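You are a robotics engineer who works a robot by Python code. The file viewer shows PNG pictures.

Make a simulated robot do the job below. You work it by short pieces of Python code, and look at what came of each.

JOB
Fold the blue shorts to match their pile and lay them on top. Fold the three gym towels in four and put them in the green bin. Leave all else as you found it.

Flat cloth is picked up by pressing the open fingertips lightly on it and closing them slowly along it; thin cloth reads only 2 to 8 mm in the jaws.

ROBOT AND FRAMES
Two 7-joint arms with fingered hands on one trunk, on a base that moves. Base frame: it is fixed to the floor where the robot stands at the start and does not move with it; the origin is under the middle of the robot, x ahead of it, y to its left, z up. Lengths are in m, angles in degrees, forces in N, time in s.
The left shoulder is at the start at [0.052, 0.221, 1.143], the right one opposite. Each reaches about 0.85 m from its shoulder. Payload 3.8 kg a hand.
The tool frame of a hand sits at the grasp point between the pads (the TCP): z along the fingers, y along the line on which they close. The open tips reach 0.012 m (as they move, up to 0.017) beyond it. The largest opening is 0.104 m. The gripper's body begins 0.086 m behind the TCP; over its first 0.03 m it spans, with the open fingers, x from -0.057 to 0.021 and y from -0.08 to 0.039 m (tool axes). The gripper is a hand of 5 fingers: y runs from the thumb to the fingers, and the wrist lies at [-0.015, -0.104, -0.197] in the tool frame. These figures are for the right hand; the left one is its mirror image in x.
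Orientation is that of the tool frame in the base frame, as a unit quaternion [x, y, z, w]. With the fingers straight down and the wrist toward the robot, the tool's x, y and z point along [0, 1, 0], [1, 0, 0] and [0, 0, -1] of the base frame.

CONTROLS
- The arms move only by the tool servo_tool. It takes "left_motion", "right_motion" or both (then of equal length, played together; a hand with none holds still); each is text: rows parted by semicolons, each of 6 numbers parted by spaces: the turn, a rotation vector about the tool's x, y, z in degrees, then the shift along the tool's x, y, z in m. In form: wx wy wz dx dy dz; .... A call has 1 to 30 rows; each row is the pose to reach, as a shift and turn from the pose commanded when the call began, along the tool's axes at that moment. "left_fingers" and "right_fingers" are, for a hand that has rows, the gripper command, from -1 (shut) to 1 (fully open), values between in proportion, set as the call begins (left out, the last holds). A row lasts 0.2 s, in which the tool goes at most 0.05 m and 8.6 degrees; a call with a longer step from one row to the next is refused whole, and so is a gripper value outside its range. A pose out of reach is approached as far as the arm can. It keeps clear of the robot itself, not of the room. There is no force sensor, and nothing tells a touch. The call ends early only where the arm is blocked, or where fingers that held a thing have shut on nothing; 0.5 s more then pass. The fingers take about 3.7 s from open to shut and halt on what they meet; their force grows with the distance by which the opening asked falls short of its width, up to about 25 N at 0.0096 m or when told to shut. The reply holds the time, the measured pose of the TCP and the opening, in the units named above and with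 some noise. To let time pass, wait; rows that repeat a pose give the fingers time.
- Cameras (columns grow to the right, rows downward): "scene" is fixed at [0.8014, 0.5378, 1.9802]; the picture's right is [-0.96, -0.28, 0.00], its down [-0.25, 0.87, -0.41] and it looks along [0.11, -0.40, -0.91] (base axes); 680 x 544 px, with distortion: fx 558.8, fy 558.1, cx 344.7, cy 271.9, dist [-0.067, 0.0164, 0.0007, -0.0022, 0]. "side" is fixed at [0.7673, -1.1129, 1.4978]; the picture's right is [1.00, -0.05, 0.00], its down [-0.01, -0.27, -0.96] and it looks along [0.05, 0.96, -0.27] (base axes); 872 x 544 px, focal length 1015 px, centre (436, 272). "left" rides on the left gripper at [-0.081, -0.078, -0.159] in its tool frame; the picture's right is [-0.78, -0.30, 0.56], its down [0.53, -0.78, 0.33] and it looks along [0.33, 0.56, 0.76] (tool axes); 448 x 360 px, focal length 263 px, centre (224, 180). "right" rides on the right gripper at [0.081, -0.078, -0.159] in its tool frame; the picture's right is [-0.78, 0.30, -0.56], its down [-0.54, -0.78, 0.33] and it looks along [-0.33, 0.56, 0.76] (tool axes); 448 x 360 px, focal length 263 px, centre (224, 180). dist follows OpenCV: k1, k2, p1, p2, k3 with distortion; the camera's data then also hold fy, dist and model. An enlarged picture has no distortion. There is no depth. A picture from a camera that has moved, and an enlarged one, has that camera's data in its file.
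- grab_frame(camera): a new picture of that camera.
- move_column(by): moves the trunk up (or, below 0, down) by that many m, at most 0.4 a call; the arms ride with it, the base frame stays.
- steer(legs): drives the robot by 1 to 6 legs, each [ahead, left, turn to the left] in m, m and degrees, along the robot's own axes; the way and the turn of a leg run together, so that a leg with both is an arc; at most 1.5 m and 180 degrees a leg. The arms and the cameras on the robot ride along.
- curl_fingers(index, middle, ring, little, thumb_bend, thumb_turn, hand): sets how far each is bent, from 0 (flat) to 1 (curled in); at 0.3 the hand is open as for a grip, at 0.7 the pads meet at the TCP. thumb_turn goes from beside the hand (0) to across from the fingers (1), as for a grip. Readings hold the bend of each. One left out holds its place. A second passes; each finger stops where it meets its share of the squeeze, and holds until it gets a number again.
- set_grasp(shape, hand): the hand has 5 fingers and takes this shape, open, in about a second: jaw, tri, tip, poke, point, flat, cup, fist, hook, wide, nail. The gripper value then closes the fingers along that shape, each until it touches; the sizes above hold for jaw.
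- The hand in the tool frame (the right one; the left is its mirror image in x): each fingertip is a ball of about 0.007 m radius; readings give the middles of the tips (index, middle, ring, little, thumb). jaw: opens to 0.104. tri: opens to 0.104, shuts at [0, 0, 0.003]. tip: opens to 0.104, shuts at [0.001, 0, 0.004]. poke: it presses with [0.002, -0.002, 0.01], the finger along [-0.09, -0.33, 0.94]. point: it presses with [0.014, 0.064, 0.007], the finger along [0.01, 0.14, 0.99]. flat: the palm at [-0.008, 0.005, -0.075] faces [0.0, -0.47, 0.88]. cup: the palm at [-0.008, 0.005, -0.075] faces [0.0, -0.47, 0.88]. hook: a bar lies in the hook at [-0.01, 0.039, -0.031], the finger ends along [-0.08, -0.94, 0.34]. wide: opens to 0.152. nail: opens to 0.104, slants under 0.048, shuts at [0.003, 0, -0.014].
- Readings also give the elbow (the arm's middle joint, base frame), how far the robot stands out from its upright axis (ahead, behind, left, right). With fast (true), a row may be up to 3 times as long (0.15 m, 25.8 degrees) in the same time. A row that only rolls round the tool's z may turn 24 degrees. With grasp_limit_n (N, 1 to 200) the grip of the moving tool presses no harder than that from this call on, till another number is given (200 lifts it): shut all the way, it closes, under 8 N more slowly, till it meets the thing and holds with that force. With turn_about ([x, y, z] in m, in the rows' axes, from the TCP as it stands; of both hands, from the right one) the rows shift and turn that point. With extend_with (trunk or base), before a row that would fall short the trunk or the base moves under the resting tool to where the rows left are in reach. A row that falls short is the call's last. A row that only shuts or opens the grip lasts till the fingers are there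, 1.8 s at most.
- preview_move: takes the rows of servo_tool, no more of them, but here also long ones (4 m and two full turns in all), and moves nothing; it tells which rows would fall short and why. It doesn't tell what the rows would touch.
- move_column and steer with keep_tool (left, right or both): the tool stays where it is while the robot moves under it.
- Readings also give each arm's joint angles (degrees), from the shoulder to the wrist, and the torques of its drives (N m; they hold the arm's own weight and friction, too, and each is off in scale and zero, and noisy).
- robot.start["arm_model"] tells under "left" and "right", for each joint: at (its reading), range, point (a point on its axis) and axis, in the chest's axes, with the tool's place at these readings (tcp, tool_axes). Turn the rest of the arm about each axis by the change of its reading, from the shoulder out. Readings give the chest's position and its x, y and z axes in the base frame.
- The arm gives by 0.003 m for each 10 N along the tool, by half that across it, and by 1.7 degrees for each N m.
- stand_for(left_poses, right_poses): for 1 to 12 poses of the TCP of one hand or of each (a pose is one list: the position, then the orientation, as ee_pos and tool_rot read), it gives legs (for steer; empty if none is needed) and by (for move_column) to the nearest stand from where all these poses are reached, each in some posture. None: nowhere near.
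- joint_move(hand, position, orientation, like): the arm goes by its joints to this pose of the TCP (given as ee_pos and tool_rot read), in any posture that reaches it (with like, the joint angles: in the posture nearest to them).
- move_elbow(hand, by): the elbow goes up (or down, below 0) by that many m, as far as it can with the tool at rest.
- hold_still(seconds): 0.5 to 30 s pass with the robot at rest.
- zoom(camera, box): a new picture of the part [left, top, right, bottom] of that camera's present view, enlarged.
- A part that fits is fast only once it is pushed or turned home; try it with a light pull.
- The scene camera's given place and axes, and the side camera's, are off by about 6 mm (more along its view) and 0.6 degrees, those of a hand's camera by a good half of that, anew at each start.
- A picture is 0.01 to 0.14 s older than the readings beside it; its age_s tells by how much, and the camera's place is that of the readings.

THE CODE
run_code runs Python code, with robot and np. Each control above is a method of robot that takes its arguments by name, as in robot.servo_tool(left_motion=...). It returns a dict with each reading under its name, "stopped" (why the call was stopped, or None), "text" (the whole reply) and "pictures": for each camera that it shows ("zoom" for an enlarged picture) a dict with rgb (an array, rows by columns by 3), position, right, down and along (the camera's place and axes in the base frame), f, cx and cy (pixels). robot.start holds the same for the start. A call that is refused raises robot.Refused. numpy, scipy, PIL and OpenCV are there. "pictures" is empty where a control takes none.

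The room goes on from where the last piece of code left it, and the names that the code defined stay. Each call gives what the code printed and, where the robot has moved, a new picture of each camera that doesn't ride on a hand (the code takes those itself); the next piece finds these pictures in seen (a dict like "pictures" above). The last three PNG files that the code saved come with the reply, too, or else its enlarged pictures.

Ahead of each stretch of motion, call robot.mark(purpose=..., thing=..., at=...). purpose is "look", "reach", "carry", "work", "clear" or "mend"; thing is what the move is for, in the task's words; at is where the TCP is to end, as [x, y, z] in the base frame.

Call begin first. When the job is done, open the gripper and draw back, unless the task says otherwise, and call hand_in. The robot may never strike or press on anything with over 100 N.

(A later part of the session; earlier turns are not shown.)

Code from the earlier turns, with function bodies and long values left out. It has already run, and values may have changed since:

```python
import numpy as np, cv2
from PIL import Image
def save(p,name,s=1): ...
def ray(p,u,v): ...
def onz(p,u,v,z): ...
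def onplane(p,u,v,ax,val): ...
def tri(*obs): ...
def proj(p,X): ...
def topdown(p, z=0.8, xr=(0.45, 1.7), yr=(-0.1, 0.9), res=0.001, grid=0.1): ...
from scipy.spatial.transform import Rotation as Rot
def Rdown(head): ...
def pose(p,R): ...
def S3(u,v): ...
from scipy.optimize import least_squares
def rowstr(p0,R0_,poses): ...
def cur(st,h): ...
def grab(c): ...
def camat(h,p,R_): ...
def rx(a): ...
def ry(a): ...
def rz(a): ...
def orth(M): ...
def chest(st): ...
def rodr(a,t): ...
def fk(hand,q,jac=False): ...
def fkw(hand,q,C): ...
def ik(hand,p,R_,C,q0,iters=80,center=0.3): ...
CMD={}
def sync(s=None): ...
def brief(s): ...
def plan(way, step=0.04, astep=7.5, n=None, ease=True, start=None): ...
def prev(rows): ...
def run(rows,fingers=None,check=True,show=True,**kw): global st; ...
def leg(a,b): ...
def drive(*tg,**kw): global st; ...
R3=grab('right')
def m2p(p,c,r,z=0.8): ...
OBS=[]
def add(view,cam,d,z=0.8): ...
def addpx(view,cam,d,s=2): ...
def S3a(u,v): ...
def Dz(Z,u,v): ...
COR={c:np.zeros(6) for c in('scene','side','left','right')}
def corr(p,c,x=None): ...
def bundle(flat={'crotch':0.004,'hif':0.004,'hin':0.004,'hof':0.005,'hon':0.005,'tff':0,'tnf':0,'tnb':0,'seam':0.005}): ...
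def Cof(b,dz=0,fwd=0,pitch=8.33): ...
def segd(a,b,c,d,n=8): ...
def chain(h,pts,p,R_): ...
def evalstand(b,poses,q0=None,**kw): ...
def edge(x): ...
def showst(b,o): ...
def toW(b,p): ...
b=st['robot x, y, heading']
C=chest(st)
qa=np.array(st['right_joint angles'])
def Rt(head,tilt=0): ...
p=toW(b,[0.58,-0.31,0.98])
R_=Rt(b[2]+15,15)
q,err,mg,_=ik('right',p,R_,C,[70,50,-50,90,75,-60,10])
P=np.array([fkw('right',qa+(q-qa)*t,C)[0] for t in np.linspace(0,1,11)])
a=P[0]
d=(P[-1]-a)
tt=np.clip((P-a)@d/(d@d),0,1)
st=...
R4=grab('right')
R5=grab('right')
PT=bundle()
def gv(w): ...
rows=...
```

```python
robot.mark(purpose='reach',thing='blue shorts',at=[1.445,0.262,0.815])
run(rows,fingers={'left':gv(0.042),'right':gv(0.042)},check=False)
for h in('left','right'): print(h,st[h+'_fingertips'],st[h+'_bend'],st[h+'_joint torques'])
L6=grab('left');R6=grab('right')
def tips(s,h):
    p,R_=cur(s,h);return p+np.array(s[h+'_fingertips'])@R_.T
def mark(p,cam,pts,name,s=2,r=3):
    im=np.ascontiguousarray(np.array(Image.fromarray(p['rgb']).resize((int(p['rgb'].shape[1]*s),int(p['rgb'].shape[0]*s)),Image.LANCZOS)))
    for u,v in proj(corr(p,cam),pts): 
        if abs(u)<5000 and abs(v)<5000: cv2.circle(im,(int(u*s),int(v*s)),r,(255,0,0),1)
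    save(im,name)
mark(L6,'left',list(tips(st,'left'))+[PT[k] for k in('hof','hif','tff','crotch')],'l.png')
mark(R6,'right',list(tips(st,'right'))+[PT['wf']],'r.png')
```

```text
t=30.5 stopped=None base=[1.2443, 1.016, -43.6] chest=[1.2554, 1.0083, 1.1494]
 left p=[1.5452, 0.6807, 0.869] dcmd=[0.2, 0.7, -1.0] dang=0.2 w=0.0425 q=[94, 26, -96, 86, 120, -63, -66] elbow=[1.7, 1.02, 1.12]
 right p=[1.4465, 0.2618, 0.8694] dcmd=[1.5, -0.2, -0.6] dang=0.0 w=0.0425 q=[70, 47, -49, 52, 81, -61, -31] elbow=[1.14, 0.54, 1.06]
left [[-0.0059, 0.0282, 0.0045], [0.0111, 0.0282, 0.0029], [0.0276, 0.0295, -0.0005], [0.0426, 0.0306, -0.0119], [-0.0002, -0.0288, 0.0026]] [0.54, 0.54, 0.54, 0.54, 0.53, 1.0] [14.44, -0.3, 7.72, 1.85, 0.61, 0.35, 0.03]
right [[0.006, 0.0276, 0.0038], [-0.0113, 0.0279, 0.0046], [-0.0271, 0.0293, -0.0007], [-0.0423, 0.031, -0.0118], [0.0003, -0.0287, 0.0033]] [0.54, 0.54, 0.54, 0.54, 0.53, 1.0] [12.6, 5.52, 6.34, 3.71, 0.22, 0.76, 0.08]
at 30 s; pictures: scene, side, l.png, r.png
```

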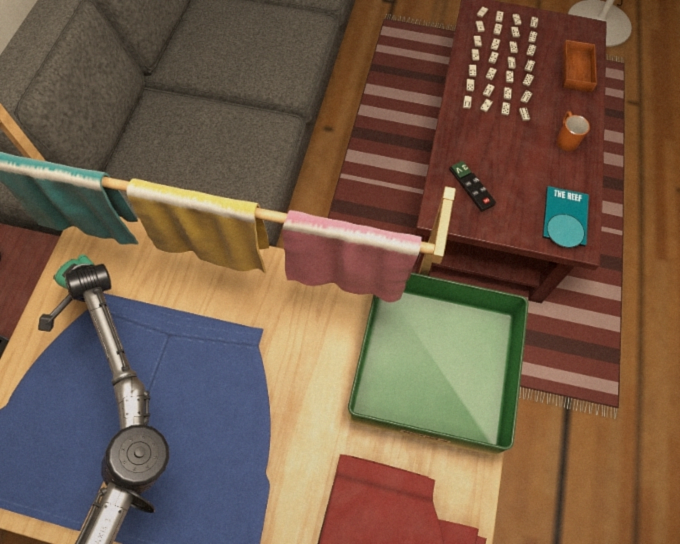

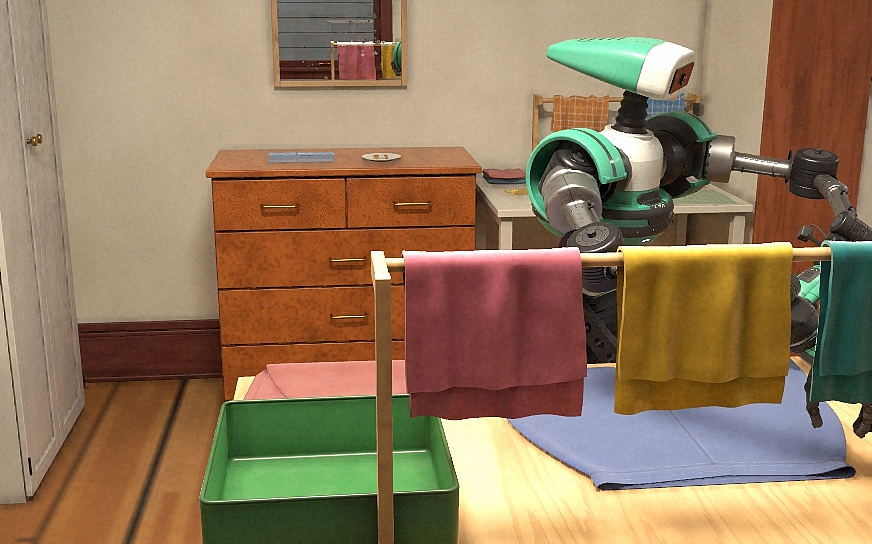

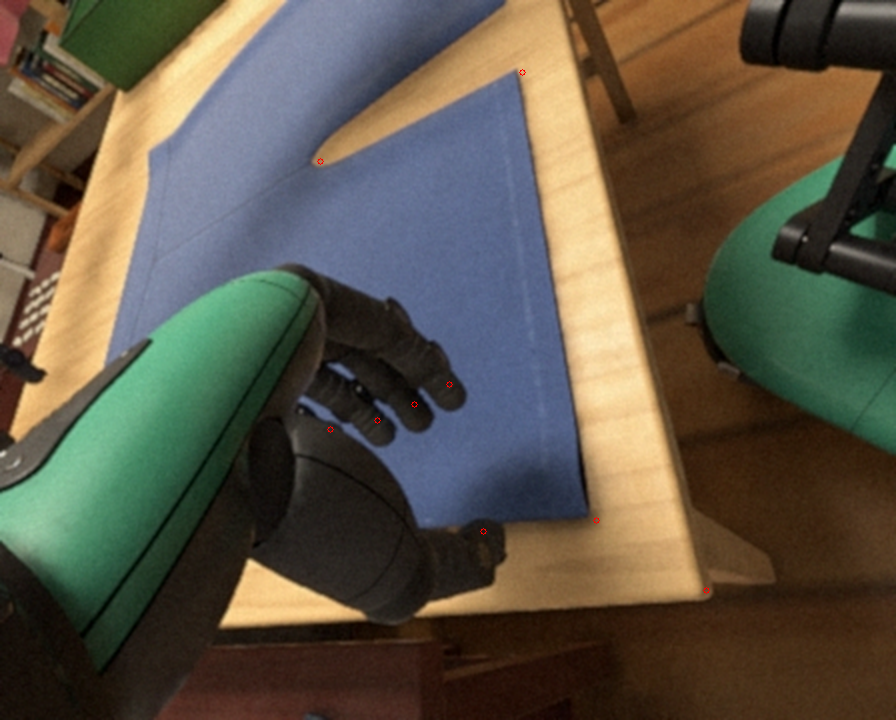

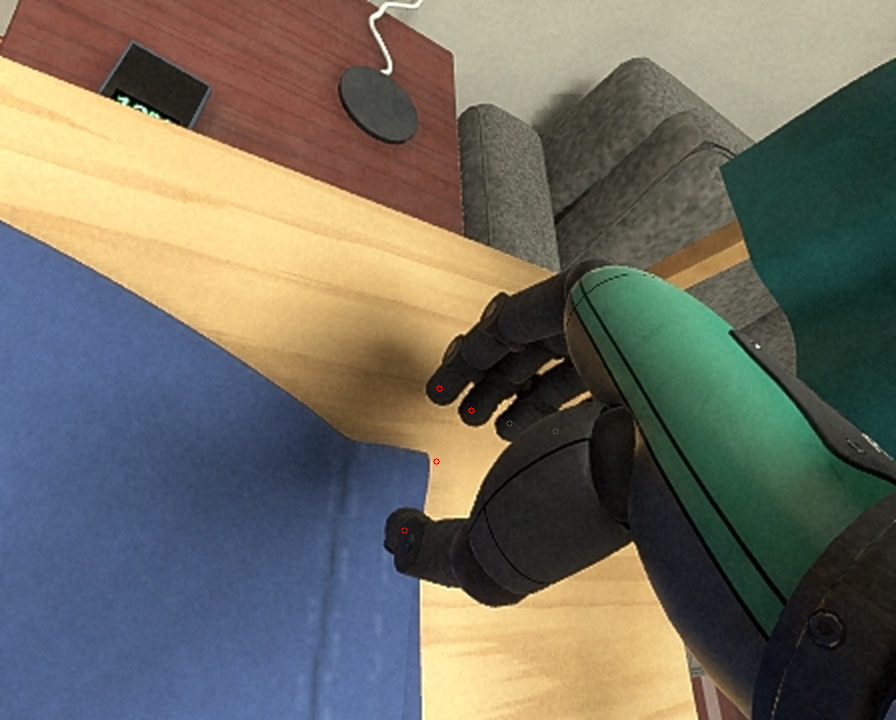

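```python
FIX=[]
tl=tips(st,'left');tr=tips(st,'right')
for X,uv in zip(tl[:3],[(451,395),(416,416),(381,432)]): FIX.append((L6,'left',X,np.array(uv)/2))
for X,uv in zip(tr[:2],[(440,391),(473,412)]): FIX.append((R6,'right',X,np.array(uv)/2))
addpx(L6,'left',dict(hof=(589,516),hif=(518,69),crotch=(314,164),tff=(714,599),wn=(149,152)))
addpx(R6,'right',dict(wf=(429,454),band=(350,440)));addpx(R5,'right',dict(band=(414,541)));addpx(R3,'right',dict(band=(457,189)))
def bundle(flat={'crotch':0.004,'hif':0.004,'hin':0.004,'hof':0.005,'hon':0.005,'tff':0,'tnf':0,'tnb':0,'seam':0.005}):
    names=sorted({o[2] for o in OBS});cams=list(COR)
    X0=[]
    for n in names:
        ob=[(o[0],*o[3]) for o in OBS if o[2]==n]
        X0.append(tri(*ob)[0] if len(ob)>1 else onz(*ob[0],0.8))
    sig={'scene':(0.6,0.005),'side':(0.6,0.005),'left':(0.35,0.003),'right':(0.35,0.003)}
    def res(x):
        r=[]
        for v,c,n,uv in OBS:
            i=cams.index(c);X=x[25+3*names.index(n):][:3]
            dist=np.linalg.norm(X-v['position']);s=np.hypot(0.8,0.002*v['f']/dist)
            r+=list((proj(corr(v,c,x[6*i:6*i+6]),X)[0]-uv)/s)
        for v,c,X,uv in FIX:
            i=cams.index(c);r+=list((proj(corr(v,c,x[6*i:6*i+6]),X)[0]-uv)/1.5)
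        for i,c in enumerate(cams): r+=list(x[6*i:6*i+3]/np.radians(sig[c][0]))+list(x[6*i+3:6*i+6]/sig[c][1])
        for n,dz in flat.items():
            if n in names: r.append((x[25+3*names.index(n)+2]-x[24]-dz)/0.002)
        return np.array(r)
    s=least_squares(res,np.r_[np.zeros(24),0.8,np.ravel(X0)],loss='soft_l1',x_scale=0.01)
    for i,c in enumerate(cams): COR[c]=s.x[6*i:6*i+6];print(c,np.degrees(COR[c][:3]).round(2),(COR[c][3:]*1000).round(1))
    cov=np.linalg.inv(s.jac.T@s.jac);print('table z',s.x[24].round(4),'+-',np.sqrt(cov[24,24]).round(4),'rms',np.sqrt((s.fun**2).mean()).round(2))
    return {n:s.x[25+3*i:28+3*i] for i,n in enumerate(names)}
PT=bundle()
for k in('wf','band','wn','hof','hon','hif','hin','crotch','seam','tff','pw','notch','rp','pff','pfn','yfn','tfn'): print(k,PT[k].round(4))
print(onz(corr(L6,'left'),589/2,516/2,PT['hof'][2]),onz(corr(R6,'right'),429/2,454/2,PT['wf'][2]),onz(corr(R6,'right'),175,220,PT['band'][2]))
```

```text
scene [ 0.24  0.4  -0.42] [-0.   1.1  8.4]
side [-0.01  0.02 -0.03] [ 3.2 -1.2 -0.3]
left [-0.81  0.   -0.29] [-0.5 -4.9  5.2]
right [-0.04  0.58 -0.05] [ 1.  -0.5  1.6]
table z 0.7949 +- 0.0022 rms 0.68
wf [1.4641 0.2234 0.8089]
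band [1.4666 0.2649 0.8022]
wn [1.075  0.2004 0.8043]
hof [1.5588 0.7046 0.8006]
hon [0.9306 0.6728 0.8002]
hif [1.2774 0.6897 0.7994]
hin [1.2099 0.6868 0.7977]
crotch [1.2537 0.5004 0.7987]
seam [1.268  0.2722 0.7999]
tff [1.5901 0.744  0.7945]
pw [0.8346 0.4084 0.8207]
notch [0.622  0.4729 0.8198]
rp [0.7718 0.0976 1.1693]
pff [1.0311 0.13   0.947 ]
pfn [0.8046 0.1113 0.9592]
yfn [1.0767 0.1288 0.9515]
tfn [1.3498 0.1432 0.9562]
[1.55784007 0.70389857 0.80059968] [1.46509524 0.22606639 0.80888334] [1.46724128 0.26598798 0.80221376]
at 30 s; pictures: none, as the robot has not moved
```

```python
def force(s,h,tau0):
    # vertical force estimate from the change of joint torques
    C=chest(s);P,Rq,pts,J=fk(h,s[h+'_joint angles'],True)
    d=np.array(s[h+'_joint torques'])-np.array(tau0)
    F=np.linalg.lstsq(J[:3].T,-d,rcond=None)[0];return (C[1]@F).round(1)
tau={h:st[h+'_joint torques'] for h in('left','right')}
rows=plan({'left':[([1.533,0.673,0.83],Rdown(-160)),([1.531,0.672,0.8075],Rdown(-160))],
           'right':[([1.443,0.259,0.83],Rdown(-20)),([1.442,0.258,0.8075],Rdown(-20))]},n=5)
run(rows)
for h in('left','right'): print(h,st[h+'_fingertips'],st[h+'_joint torques'],force(st,h,tau[h]))
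def hands(s=2):
    global Lc,Rc
    Lc=grab('left');Rc=grab('right');save(Lc,'l.png',s);save(Rc,'r.png',s)
hands()
```

```text
t=31.9 stopped=None base=[1.2443, 1.016, -43.6] chest=[1.2546, 1.0098, 1.1499]
 left p=[1.5302, 0.6715, 0.8144] dcmd=[-0.8, -0.5, 6.9] dang=0.8 w=0.0422 q=[88, 22, -98, 82, 118, -58, -69] elbow=[1.69, 1.01, 1.09]
 right p=[1.4427, 0.2588, 0.8092] dcmd=[0.7, 0.8, 1.7] dang=0.2 w=0.0425 q=[66, 43, -48, 44, 82, -55, -38] elbow=[1.15, 0.55, 1.04]
left [[-0.0055, 0.0256, 0.0027], [0.0106, 0.0264, 0.0033], [0.0276, 0.0295, -0.0005], [0.0426, 0.0306, -0.0119], [-0.0002, -0.0288, 0.0026]] [8.33, -0.18, 1.67, 1.4, -1.21, -0.09, -0.27] [ 1.   0.4 15.5]
right [[0.006, 0.0276, 0.0038], [-0.0113, 0.0279, 0.0046], [-0.0271, 0.0293, -0.0007], [-0.0423, 0.031, -0.0118], [0.0003, -0.0287, 0.0033]] [12.35, 5.58, 4.7, 3.68, 0.14, 0.39, 0.07] [ 1.  -1.5  0.4]
at 32 s; pictures: scene, side, l.png, r.png
```

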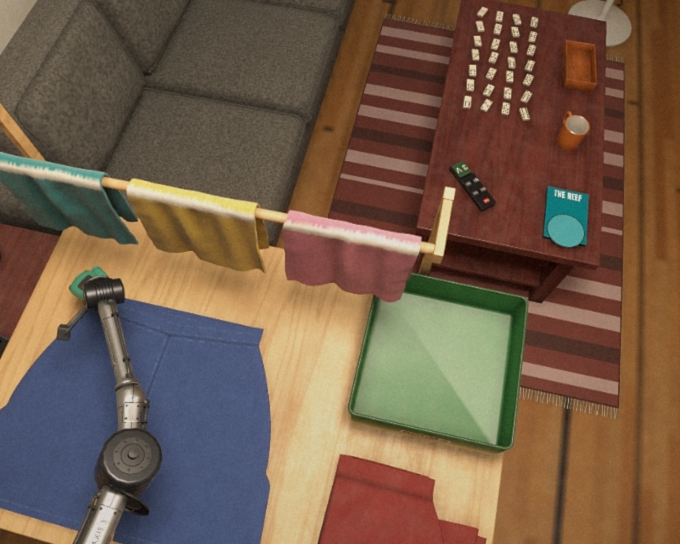

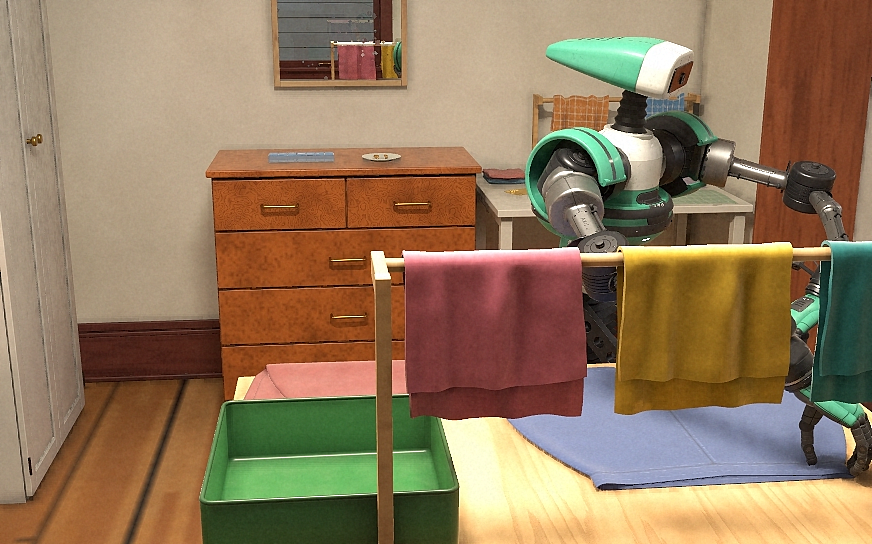

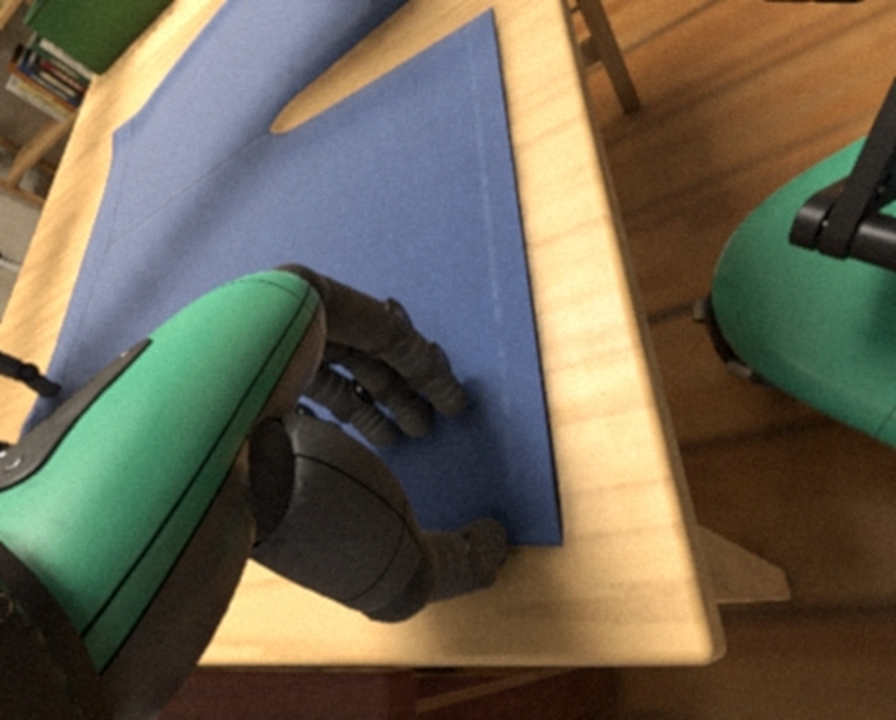

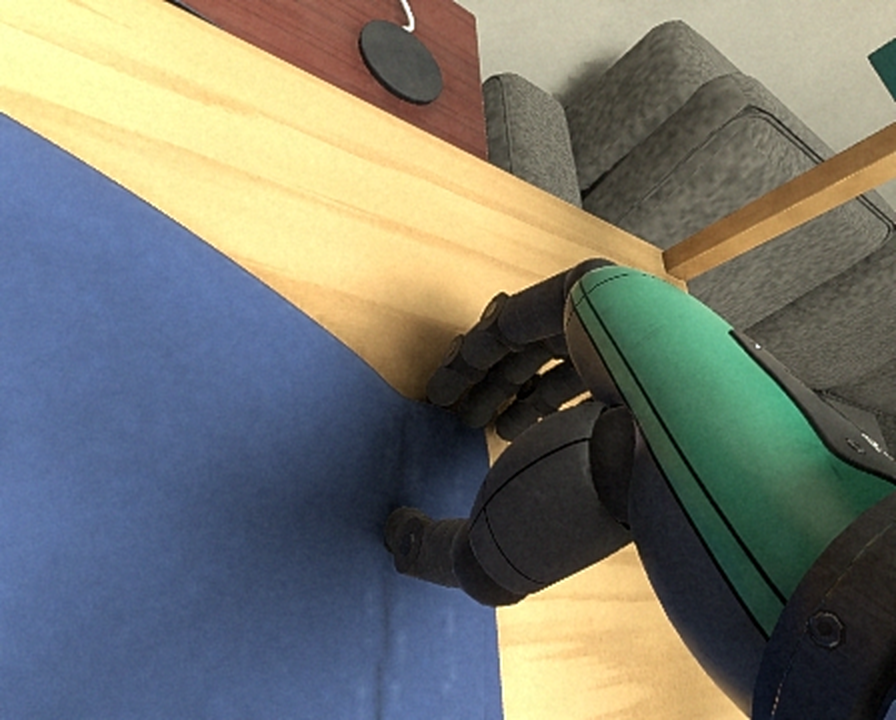

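```python
def shift(h,d): return (CMD[h][0]+np.array(d,float),CMD[h][1])
robot.mark(purpose='work',thing='blue shorts',at=[1.442,0.258,0.807])
rows={'left':[shift('left',[0,0,0.005])]*9,'right':[shift('right',[0,0,-0.001])]*9}
run(rows,fingers={'left':-1,'right':-1},check=False)
for h in('left','right'): print(h,st[h+'_fingertips'],st[h+'_bend'],force(st,h,tau[h]))
hands()
```

```text
t=34.2 stopped=None base=[1.2443, 1.016, -43.6] chest=[1.2545, 1.0096, 1.1496]
 left p=[1.53, 0.6712, 0.8155] dcmd=[-1.0, -0.8, 3.0] dang=0.6 w=0.0081 q=[88, 22, -98, 82, 118, -58, -68] elbow=[1.69, 1.01, 1.09]
 right p=[1.4426, 0.2587, 0.8088] dcmd=[0.6, 0.7, 2.3] dang=0.1 w=0.0000 q=[66, 43, -48, 44, 82, -56, -38] elbow=[1.15, 0.55, 1.04]
left [[-0.0056, 0.0203, 0.0045], [0.0108, 0.0163, 0.0039], [0.0276, 0.0008, 0.0006], [0.0432, 0.0025, -0.0122], [0.0009, -0.0019, 0.0029]] [0.6, 0.63, 0.71, 0.71, 0.7, 1.0] [0.2 0.4 9.4]
right [[0.0059, -0.0003, 0.003], [-0.01, -0.0006, 0.0036], [-0.027, 0.0, 0.0012], [-0.0429, 0.0021, -0.0117], [0.0013, -0.017, 0.0041]] [0.71, 0.72, 0.72, 0.72, 0.62, 1.0] [-0.6  1.5  3.5]
at 34 s; pictures: scene, side, l.png, r.png
```

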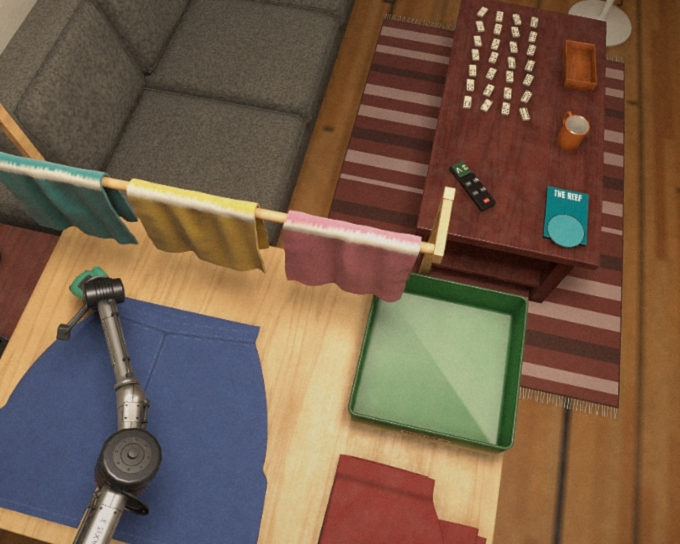

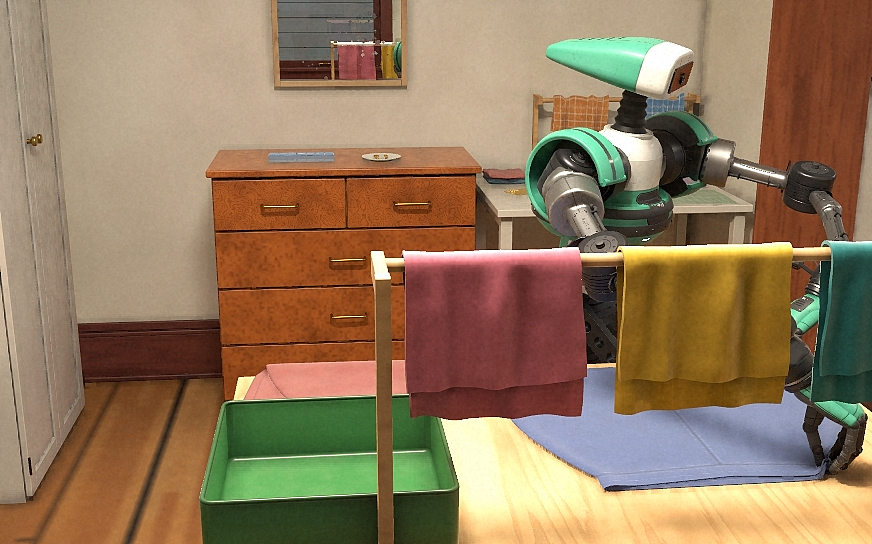

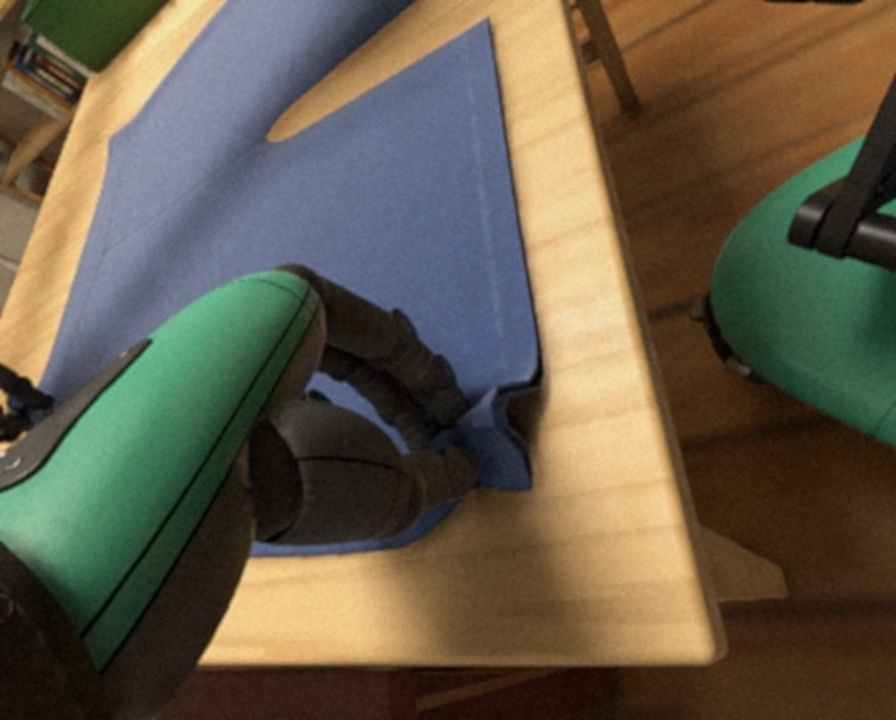

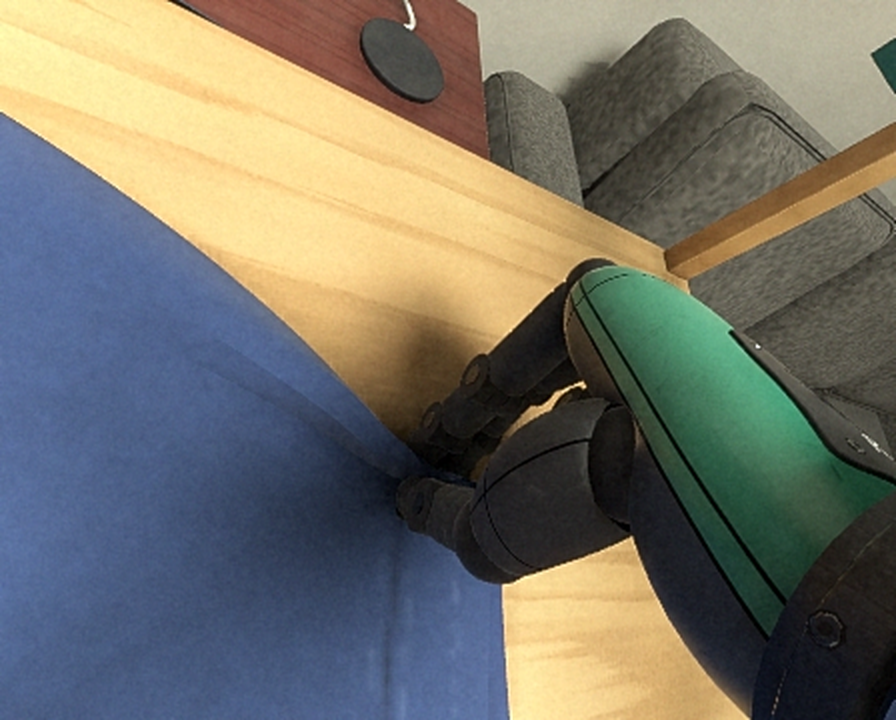

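```python
rows={'left':[shift('left',d) for d in([0,0,0.003],[0,0,0.005],[0,0,0.008],[-0.003,0,0.018],[-0.008,0,0.035],[-0.014,0,0.055])],
      'right':[shift('right',d) for d in([0,0,0.002],[0,0,0.004],[0,0,0.007],[-0.002,0,0.015],[-0.005,0,0.028],[-0.008,0,0.042])]}
run(rows,check=False)
for h in('left','right'): print(h,st[h+'_fingertips'],st[h+'_bend'])
hands()
```

```text
t=36.1 stopped=None base=[1.2443, 1.016, -43.6] chest=[1.2553, 1.0083, 1.149]
 left p=[1.5175, 0.6717, 0.8674] dcmd=[0.5, -0.3, -0.1] dang=0.2 w=0.0070 q=[94, 23, -97, 87, 119, -60, -62] elbow=[1.7, 1.01, 1.12]
 right p=[1.4349, 0.2583, 0.8484] dcmd=[0.9, 0.3, -0.1] dang=0.2 w=0.0000 q=[67, 47, -47, 51, 82, -59, -33] elbow=[1.13, 0.54, 1.05]
left [[-0.0047, 0.0175, 0.0045], [0.0114, 0.0167, 0.0046], [0.0279, 0.0127, 0.0002], [0.0428, 0.0135, -0.0123], [-0.0005, 0.0017, 0.0006]] [0.62, 0.63, 0.66, 0.66, 0.7, 1.0]
right [[0.0057, 0.0012, 0.0046], [-0.0119, 0.0001, 0.0047], [-0.027, 0.0, 0.0012], [-0.0429, 0.0021, -0.0117], [0.0009, -0.0151, 0.0026]] [0.71, 0.71, 0.72, 0.72, 0.64, 1.0]
at 36 s; pictures: scene, side, l.png, r.png
```

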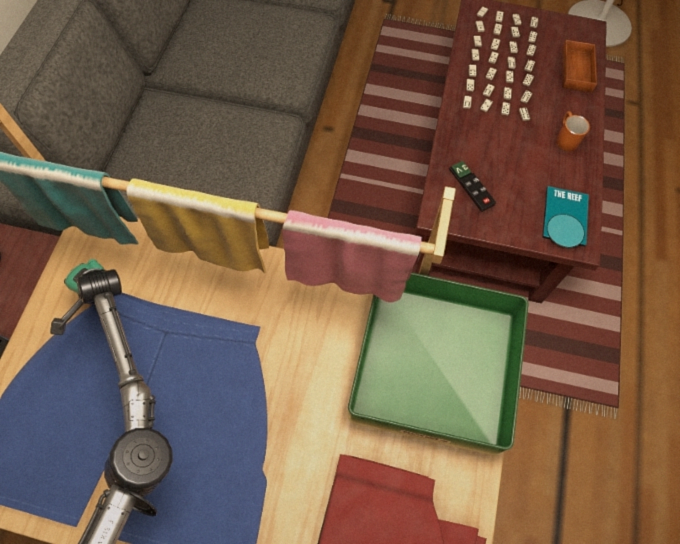

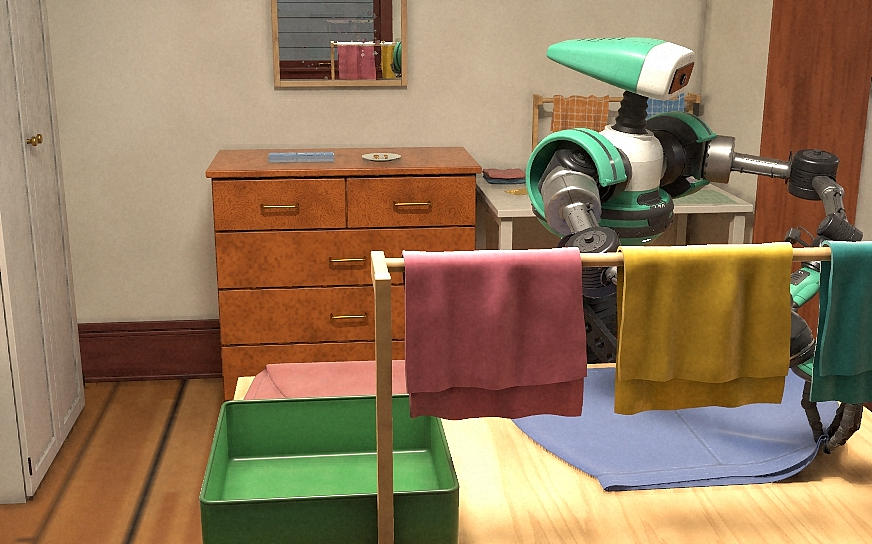

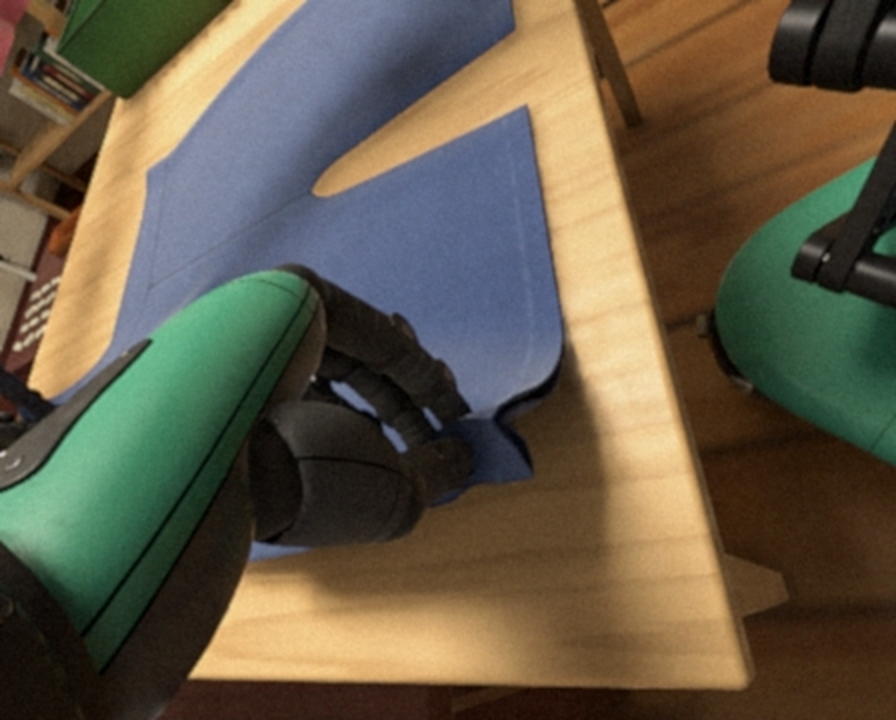

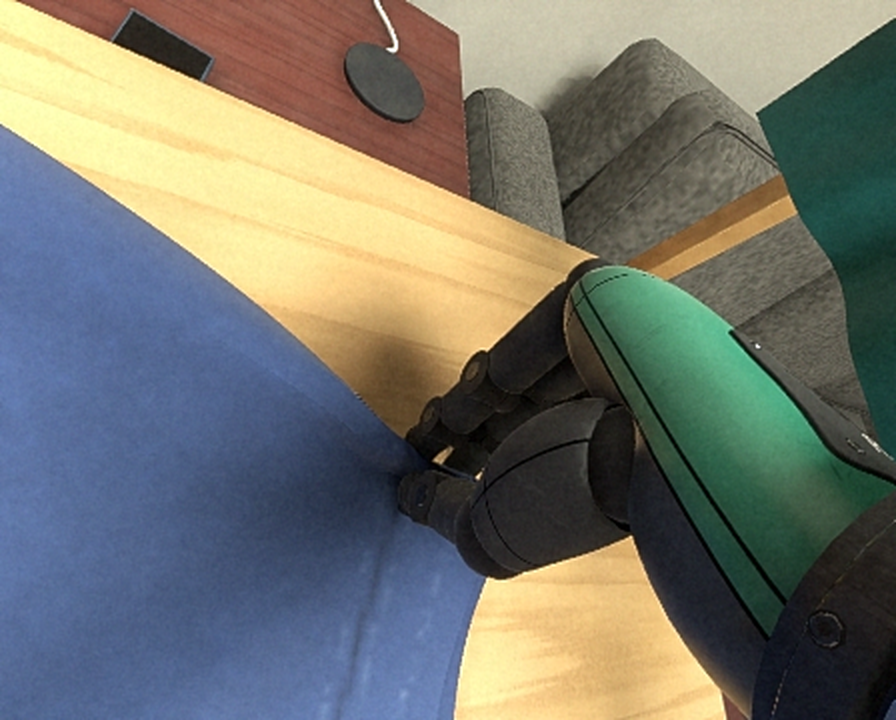

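```python
def td(cam,name,z=0.8,xr=(0.85,1.65),yr=(0.1,0.8),res=0.0008,grid=0.05,p=None):
    p=p or grab(cam);q=corr(p,cam);q['cx']=q['cx']-0.5;q['cy']=q['cy']-0.5
    save(topdown(q,z=z,xr=xr,yr=yr,res=res,grid=grid),name);return p
td('scene','t1.png');td('left','t2.png');td('side','t3.png')
```

```text
at 37 s; pictures: t1.png, t2.png, t3.png
```

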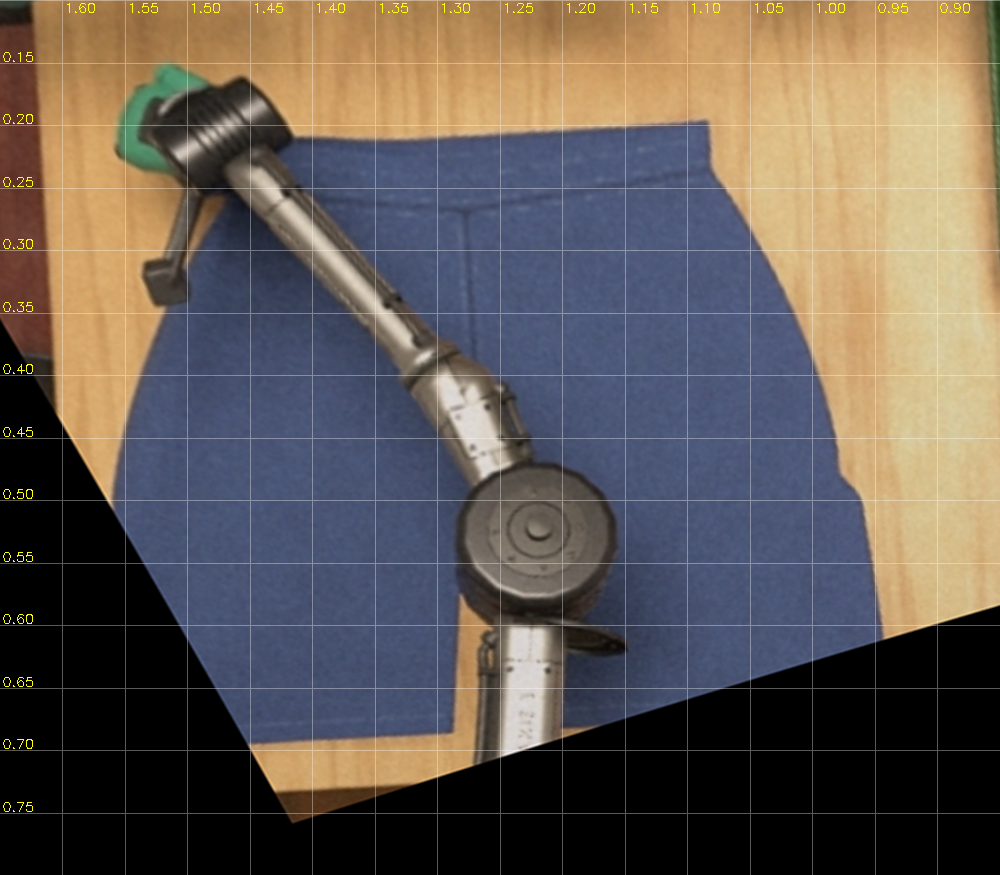

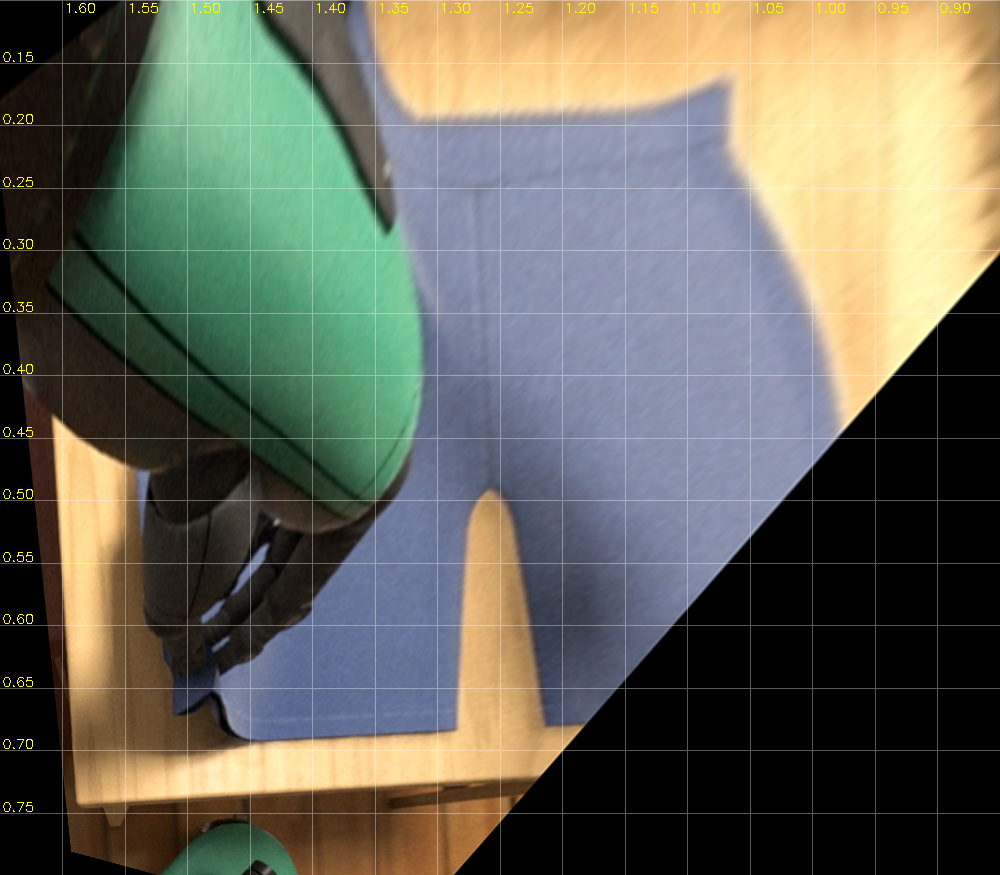

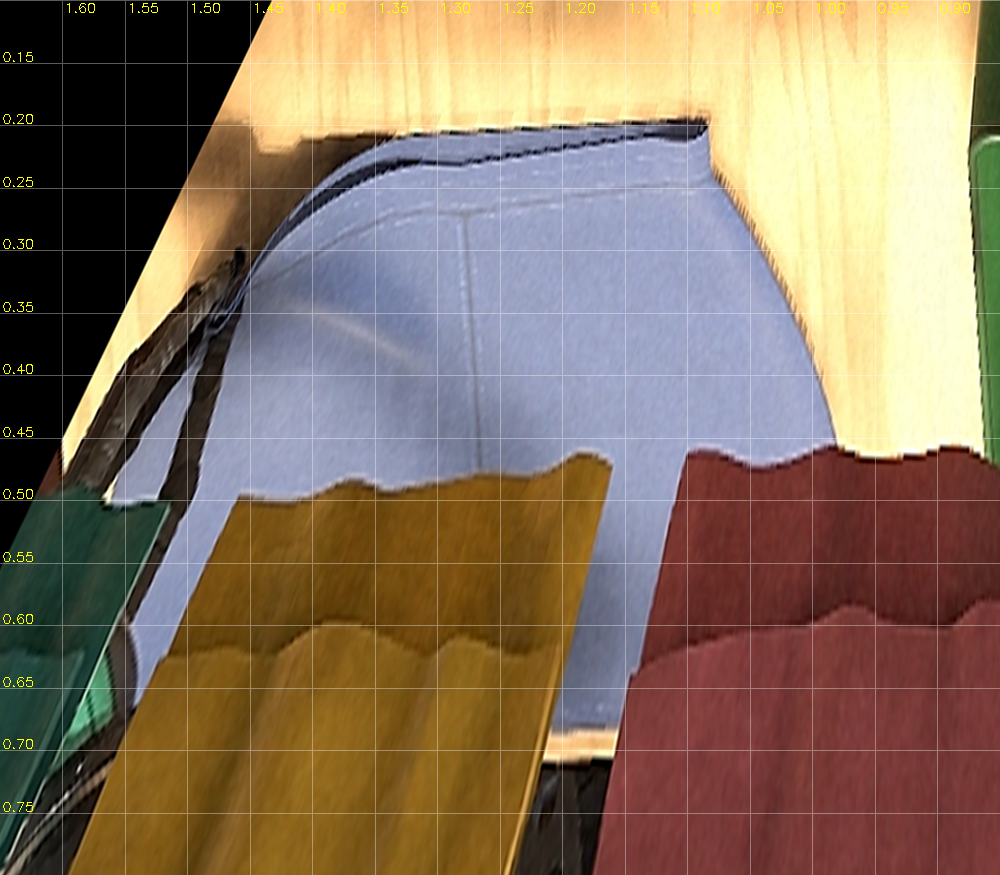

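```python
U=np.array([0.998,0.07,0]);oR=np.array([1.2795,0.2465,0]);oL=np.array([1.251,0.6527,0]);Z=np.array([0,0,1.])
rows=plan({'left':[(oL+U*0.225+Z*0.945,Rdown(-161)),(oL+U*0.148+Z*1.025,Rt(-163,-8))],
           'right':[(oR+U*0.152+Z*0.875,Rdown(-20)),(oR+U*0.141+Z*0.902,Rt(-20,8))]},step=0.03)
robot.mark(purpose='work',thing='blue shorts',at=[1.10,0.234,0.825])
run(rows)
hands()
```

```text
t=39.0 stopped=None base=[1.2443, 1.016, -43.6] chest=[1.2559, 1.0078, 1.1486]
 left p=[1.3994, 0.6626, 1.0249] dcmd=[0.7, -0.5, -0.1] dang=0.3 w=0.0070 q=[114, 7, -91, 90, 123, -69, -40] elbow=[1.65, 0.95, 1.22]
 right p=[1.4212, 0.2563, 0.9019] dcmd=[1.0, -0.1, -0.1] dang=0.3 w=0.0000 q=[64, 56, -43, 62, 88, -56, -32] elbow=[1.09, 0.54, 1.06]
at 39 s; pictures: scene, side, l.png, r.png
```

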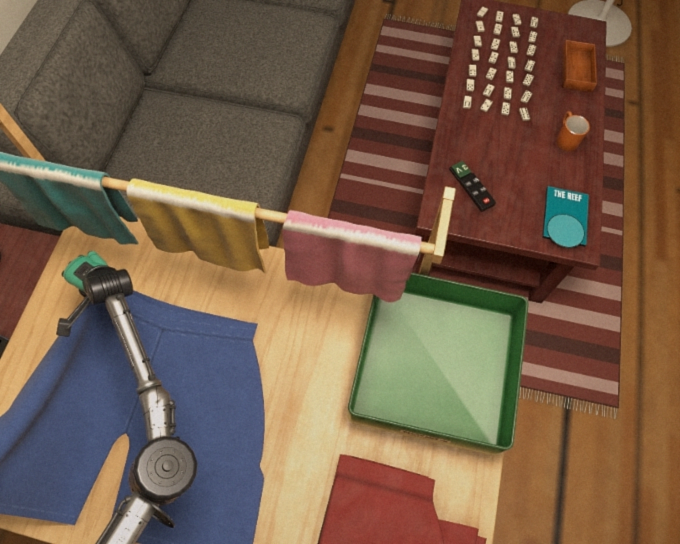

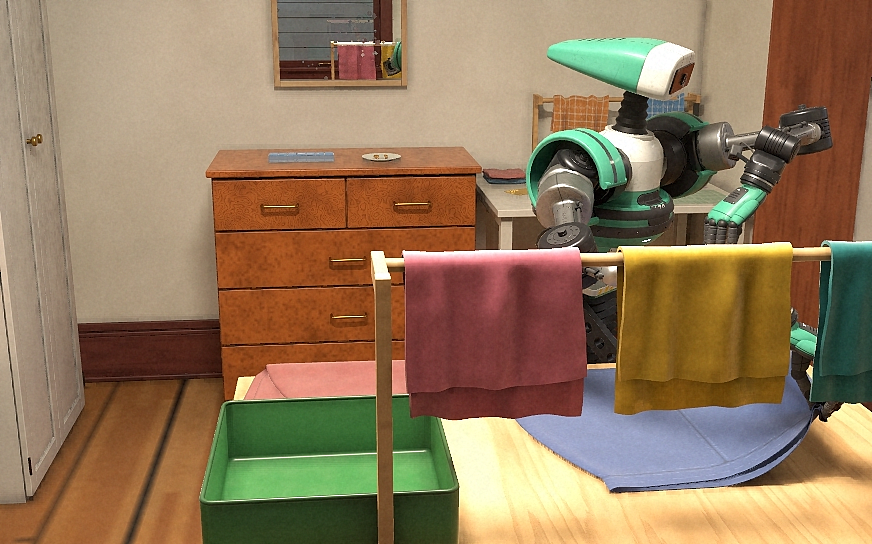

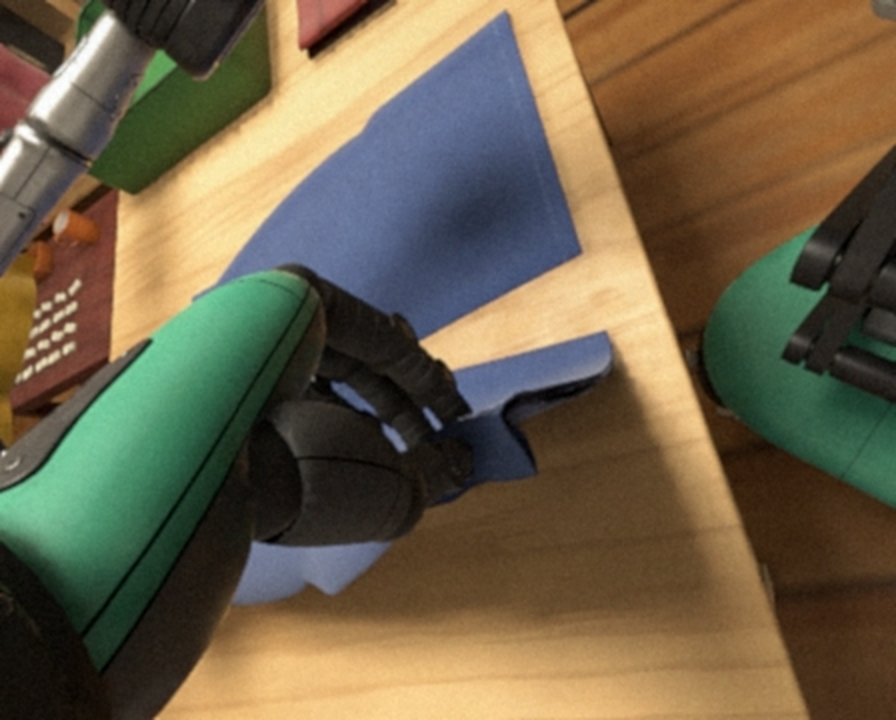

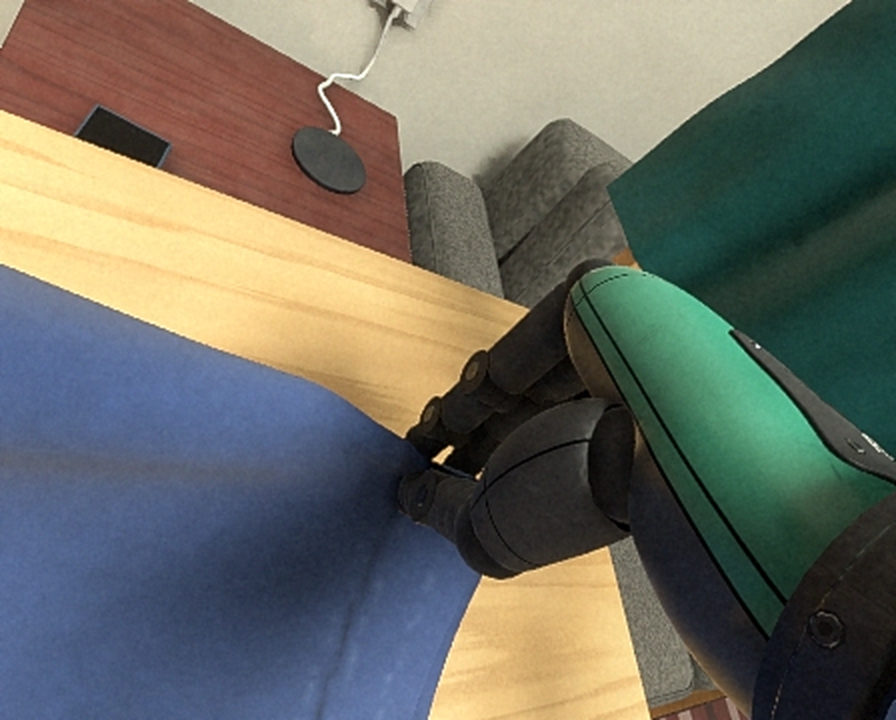

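```python
b=st['robot x, y, heading']
drive((b[0]-0.265,b[1]-0.019,b[2]))
hands();td('scene','t1.png')
```

```text
t=42.7 stopped=None base=[0.9834, 1.0008, -43.8] chest=[0.9917, 0.9895, 1.1486]
 left p=[1.1352, 0.6445, 1.0244] dcmd=[0.0, 0.0, 0.0] dang=0.0 w=0.0070 q=[113, 8, -91, 90, 123, -68, -40] elbow=[1.38, 0.93, 1.22]
 right p=[1.1575, 0.2381, 0.9021] dcmd=[0.0, 0.0, 0.0] dang=0.0 w=0.0000 q=[64, 56, -43, 62, 88, -56, -32] elbow=[0.82, 0.52, 1.06]
at 43 s; pictures: scene, side, l.png, r.png, t1.png
```

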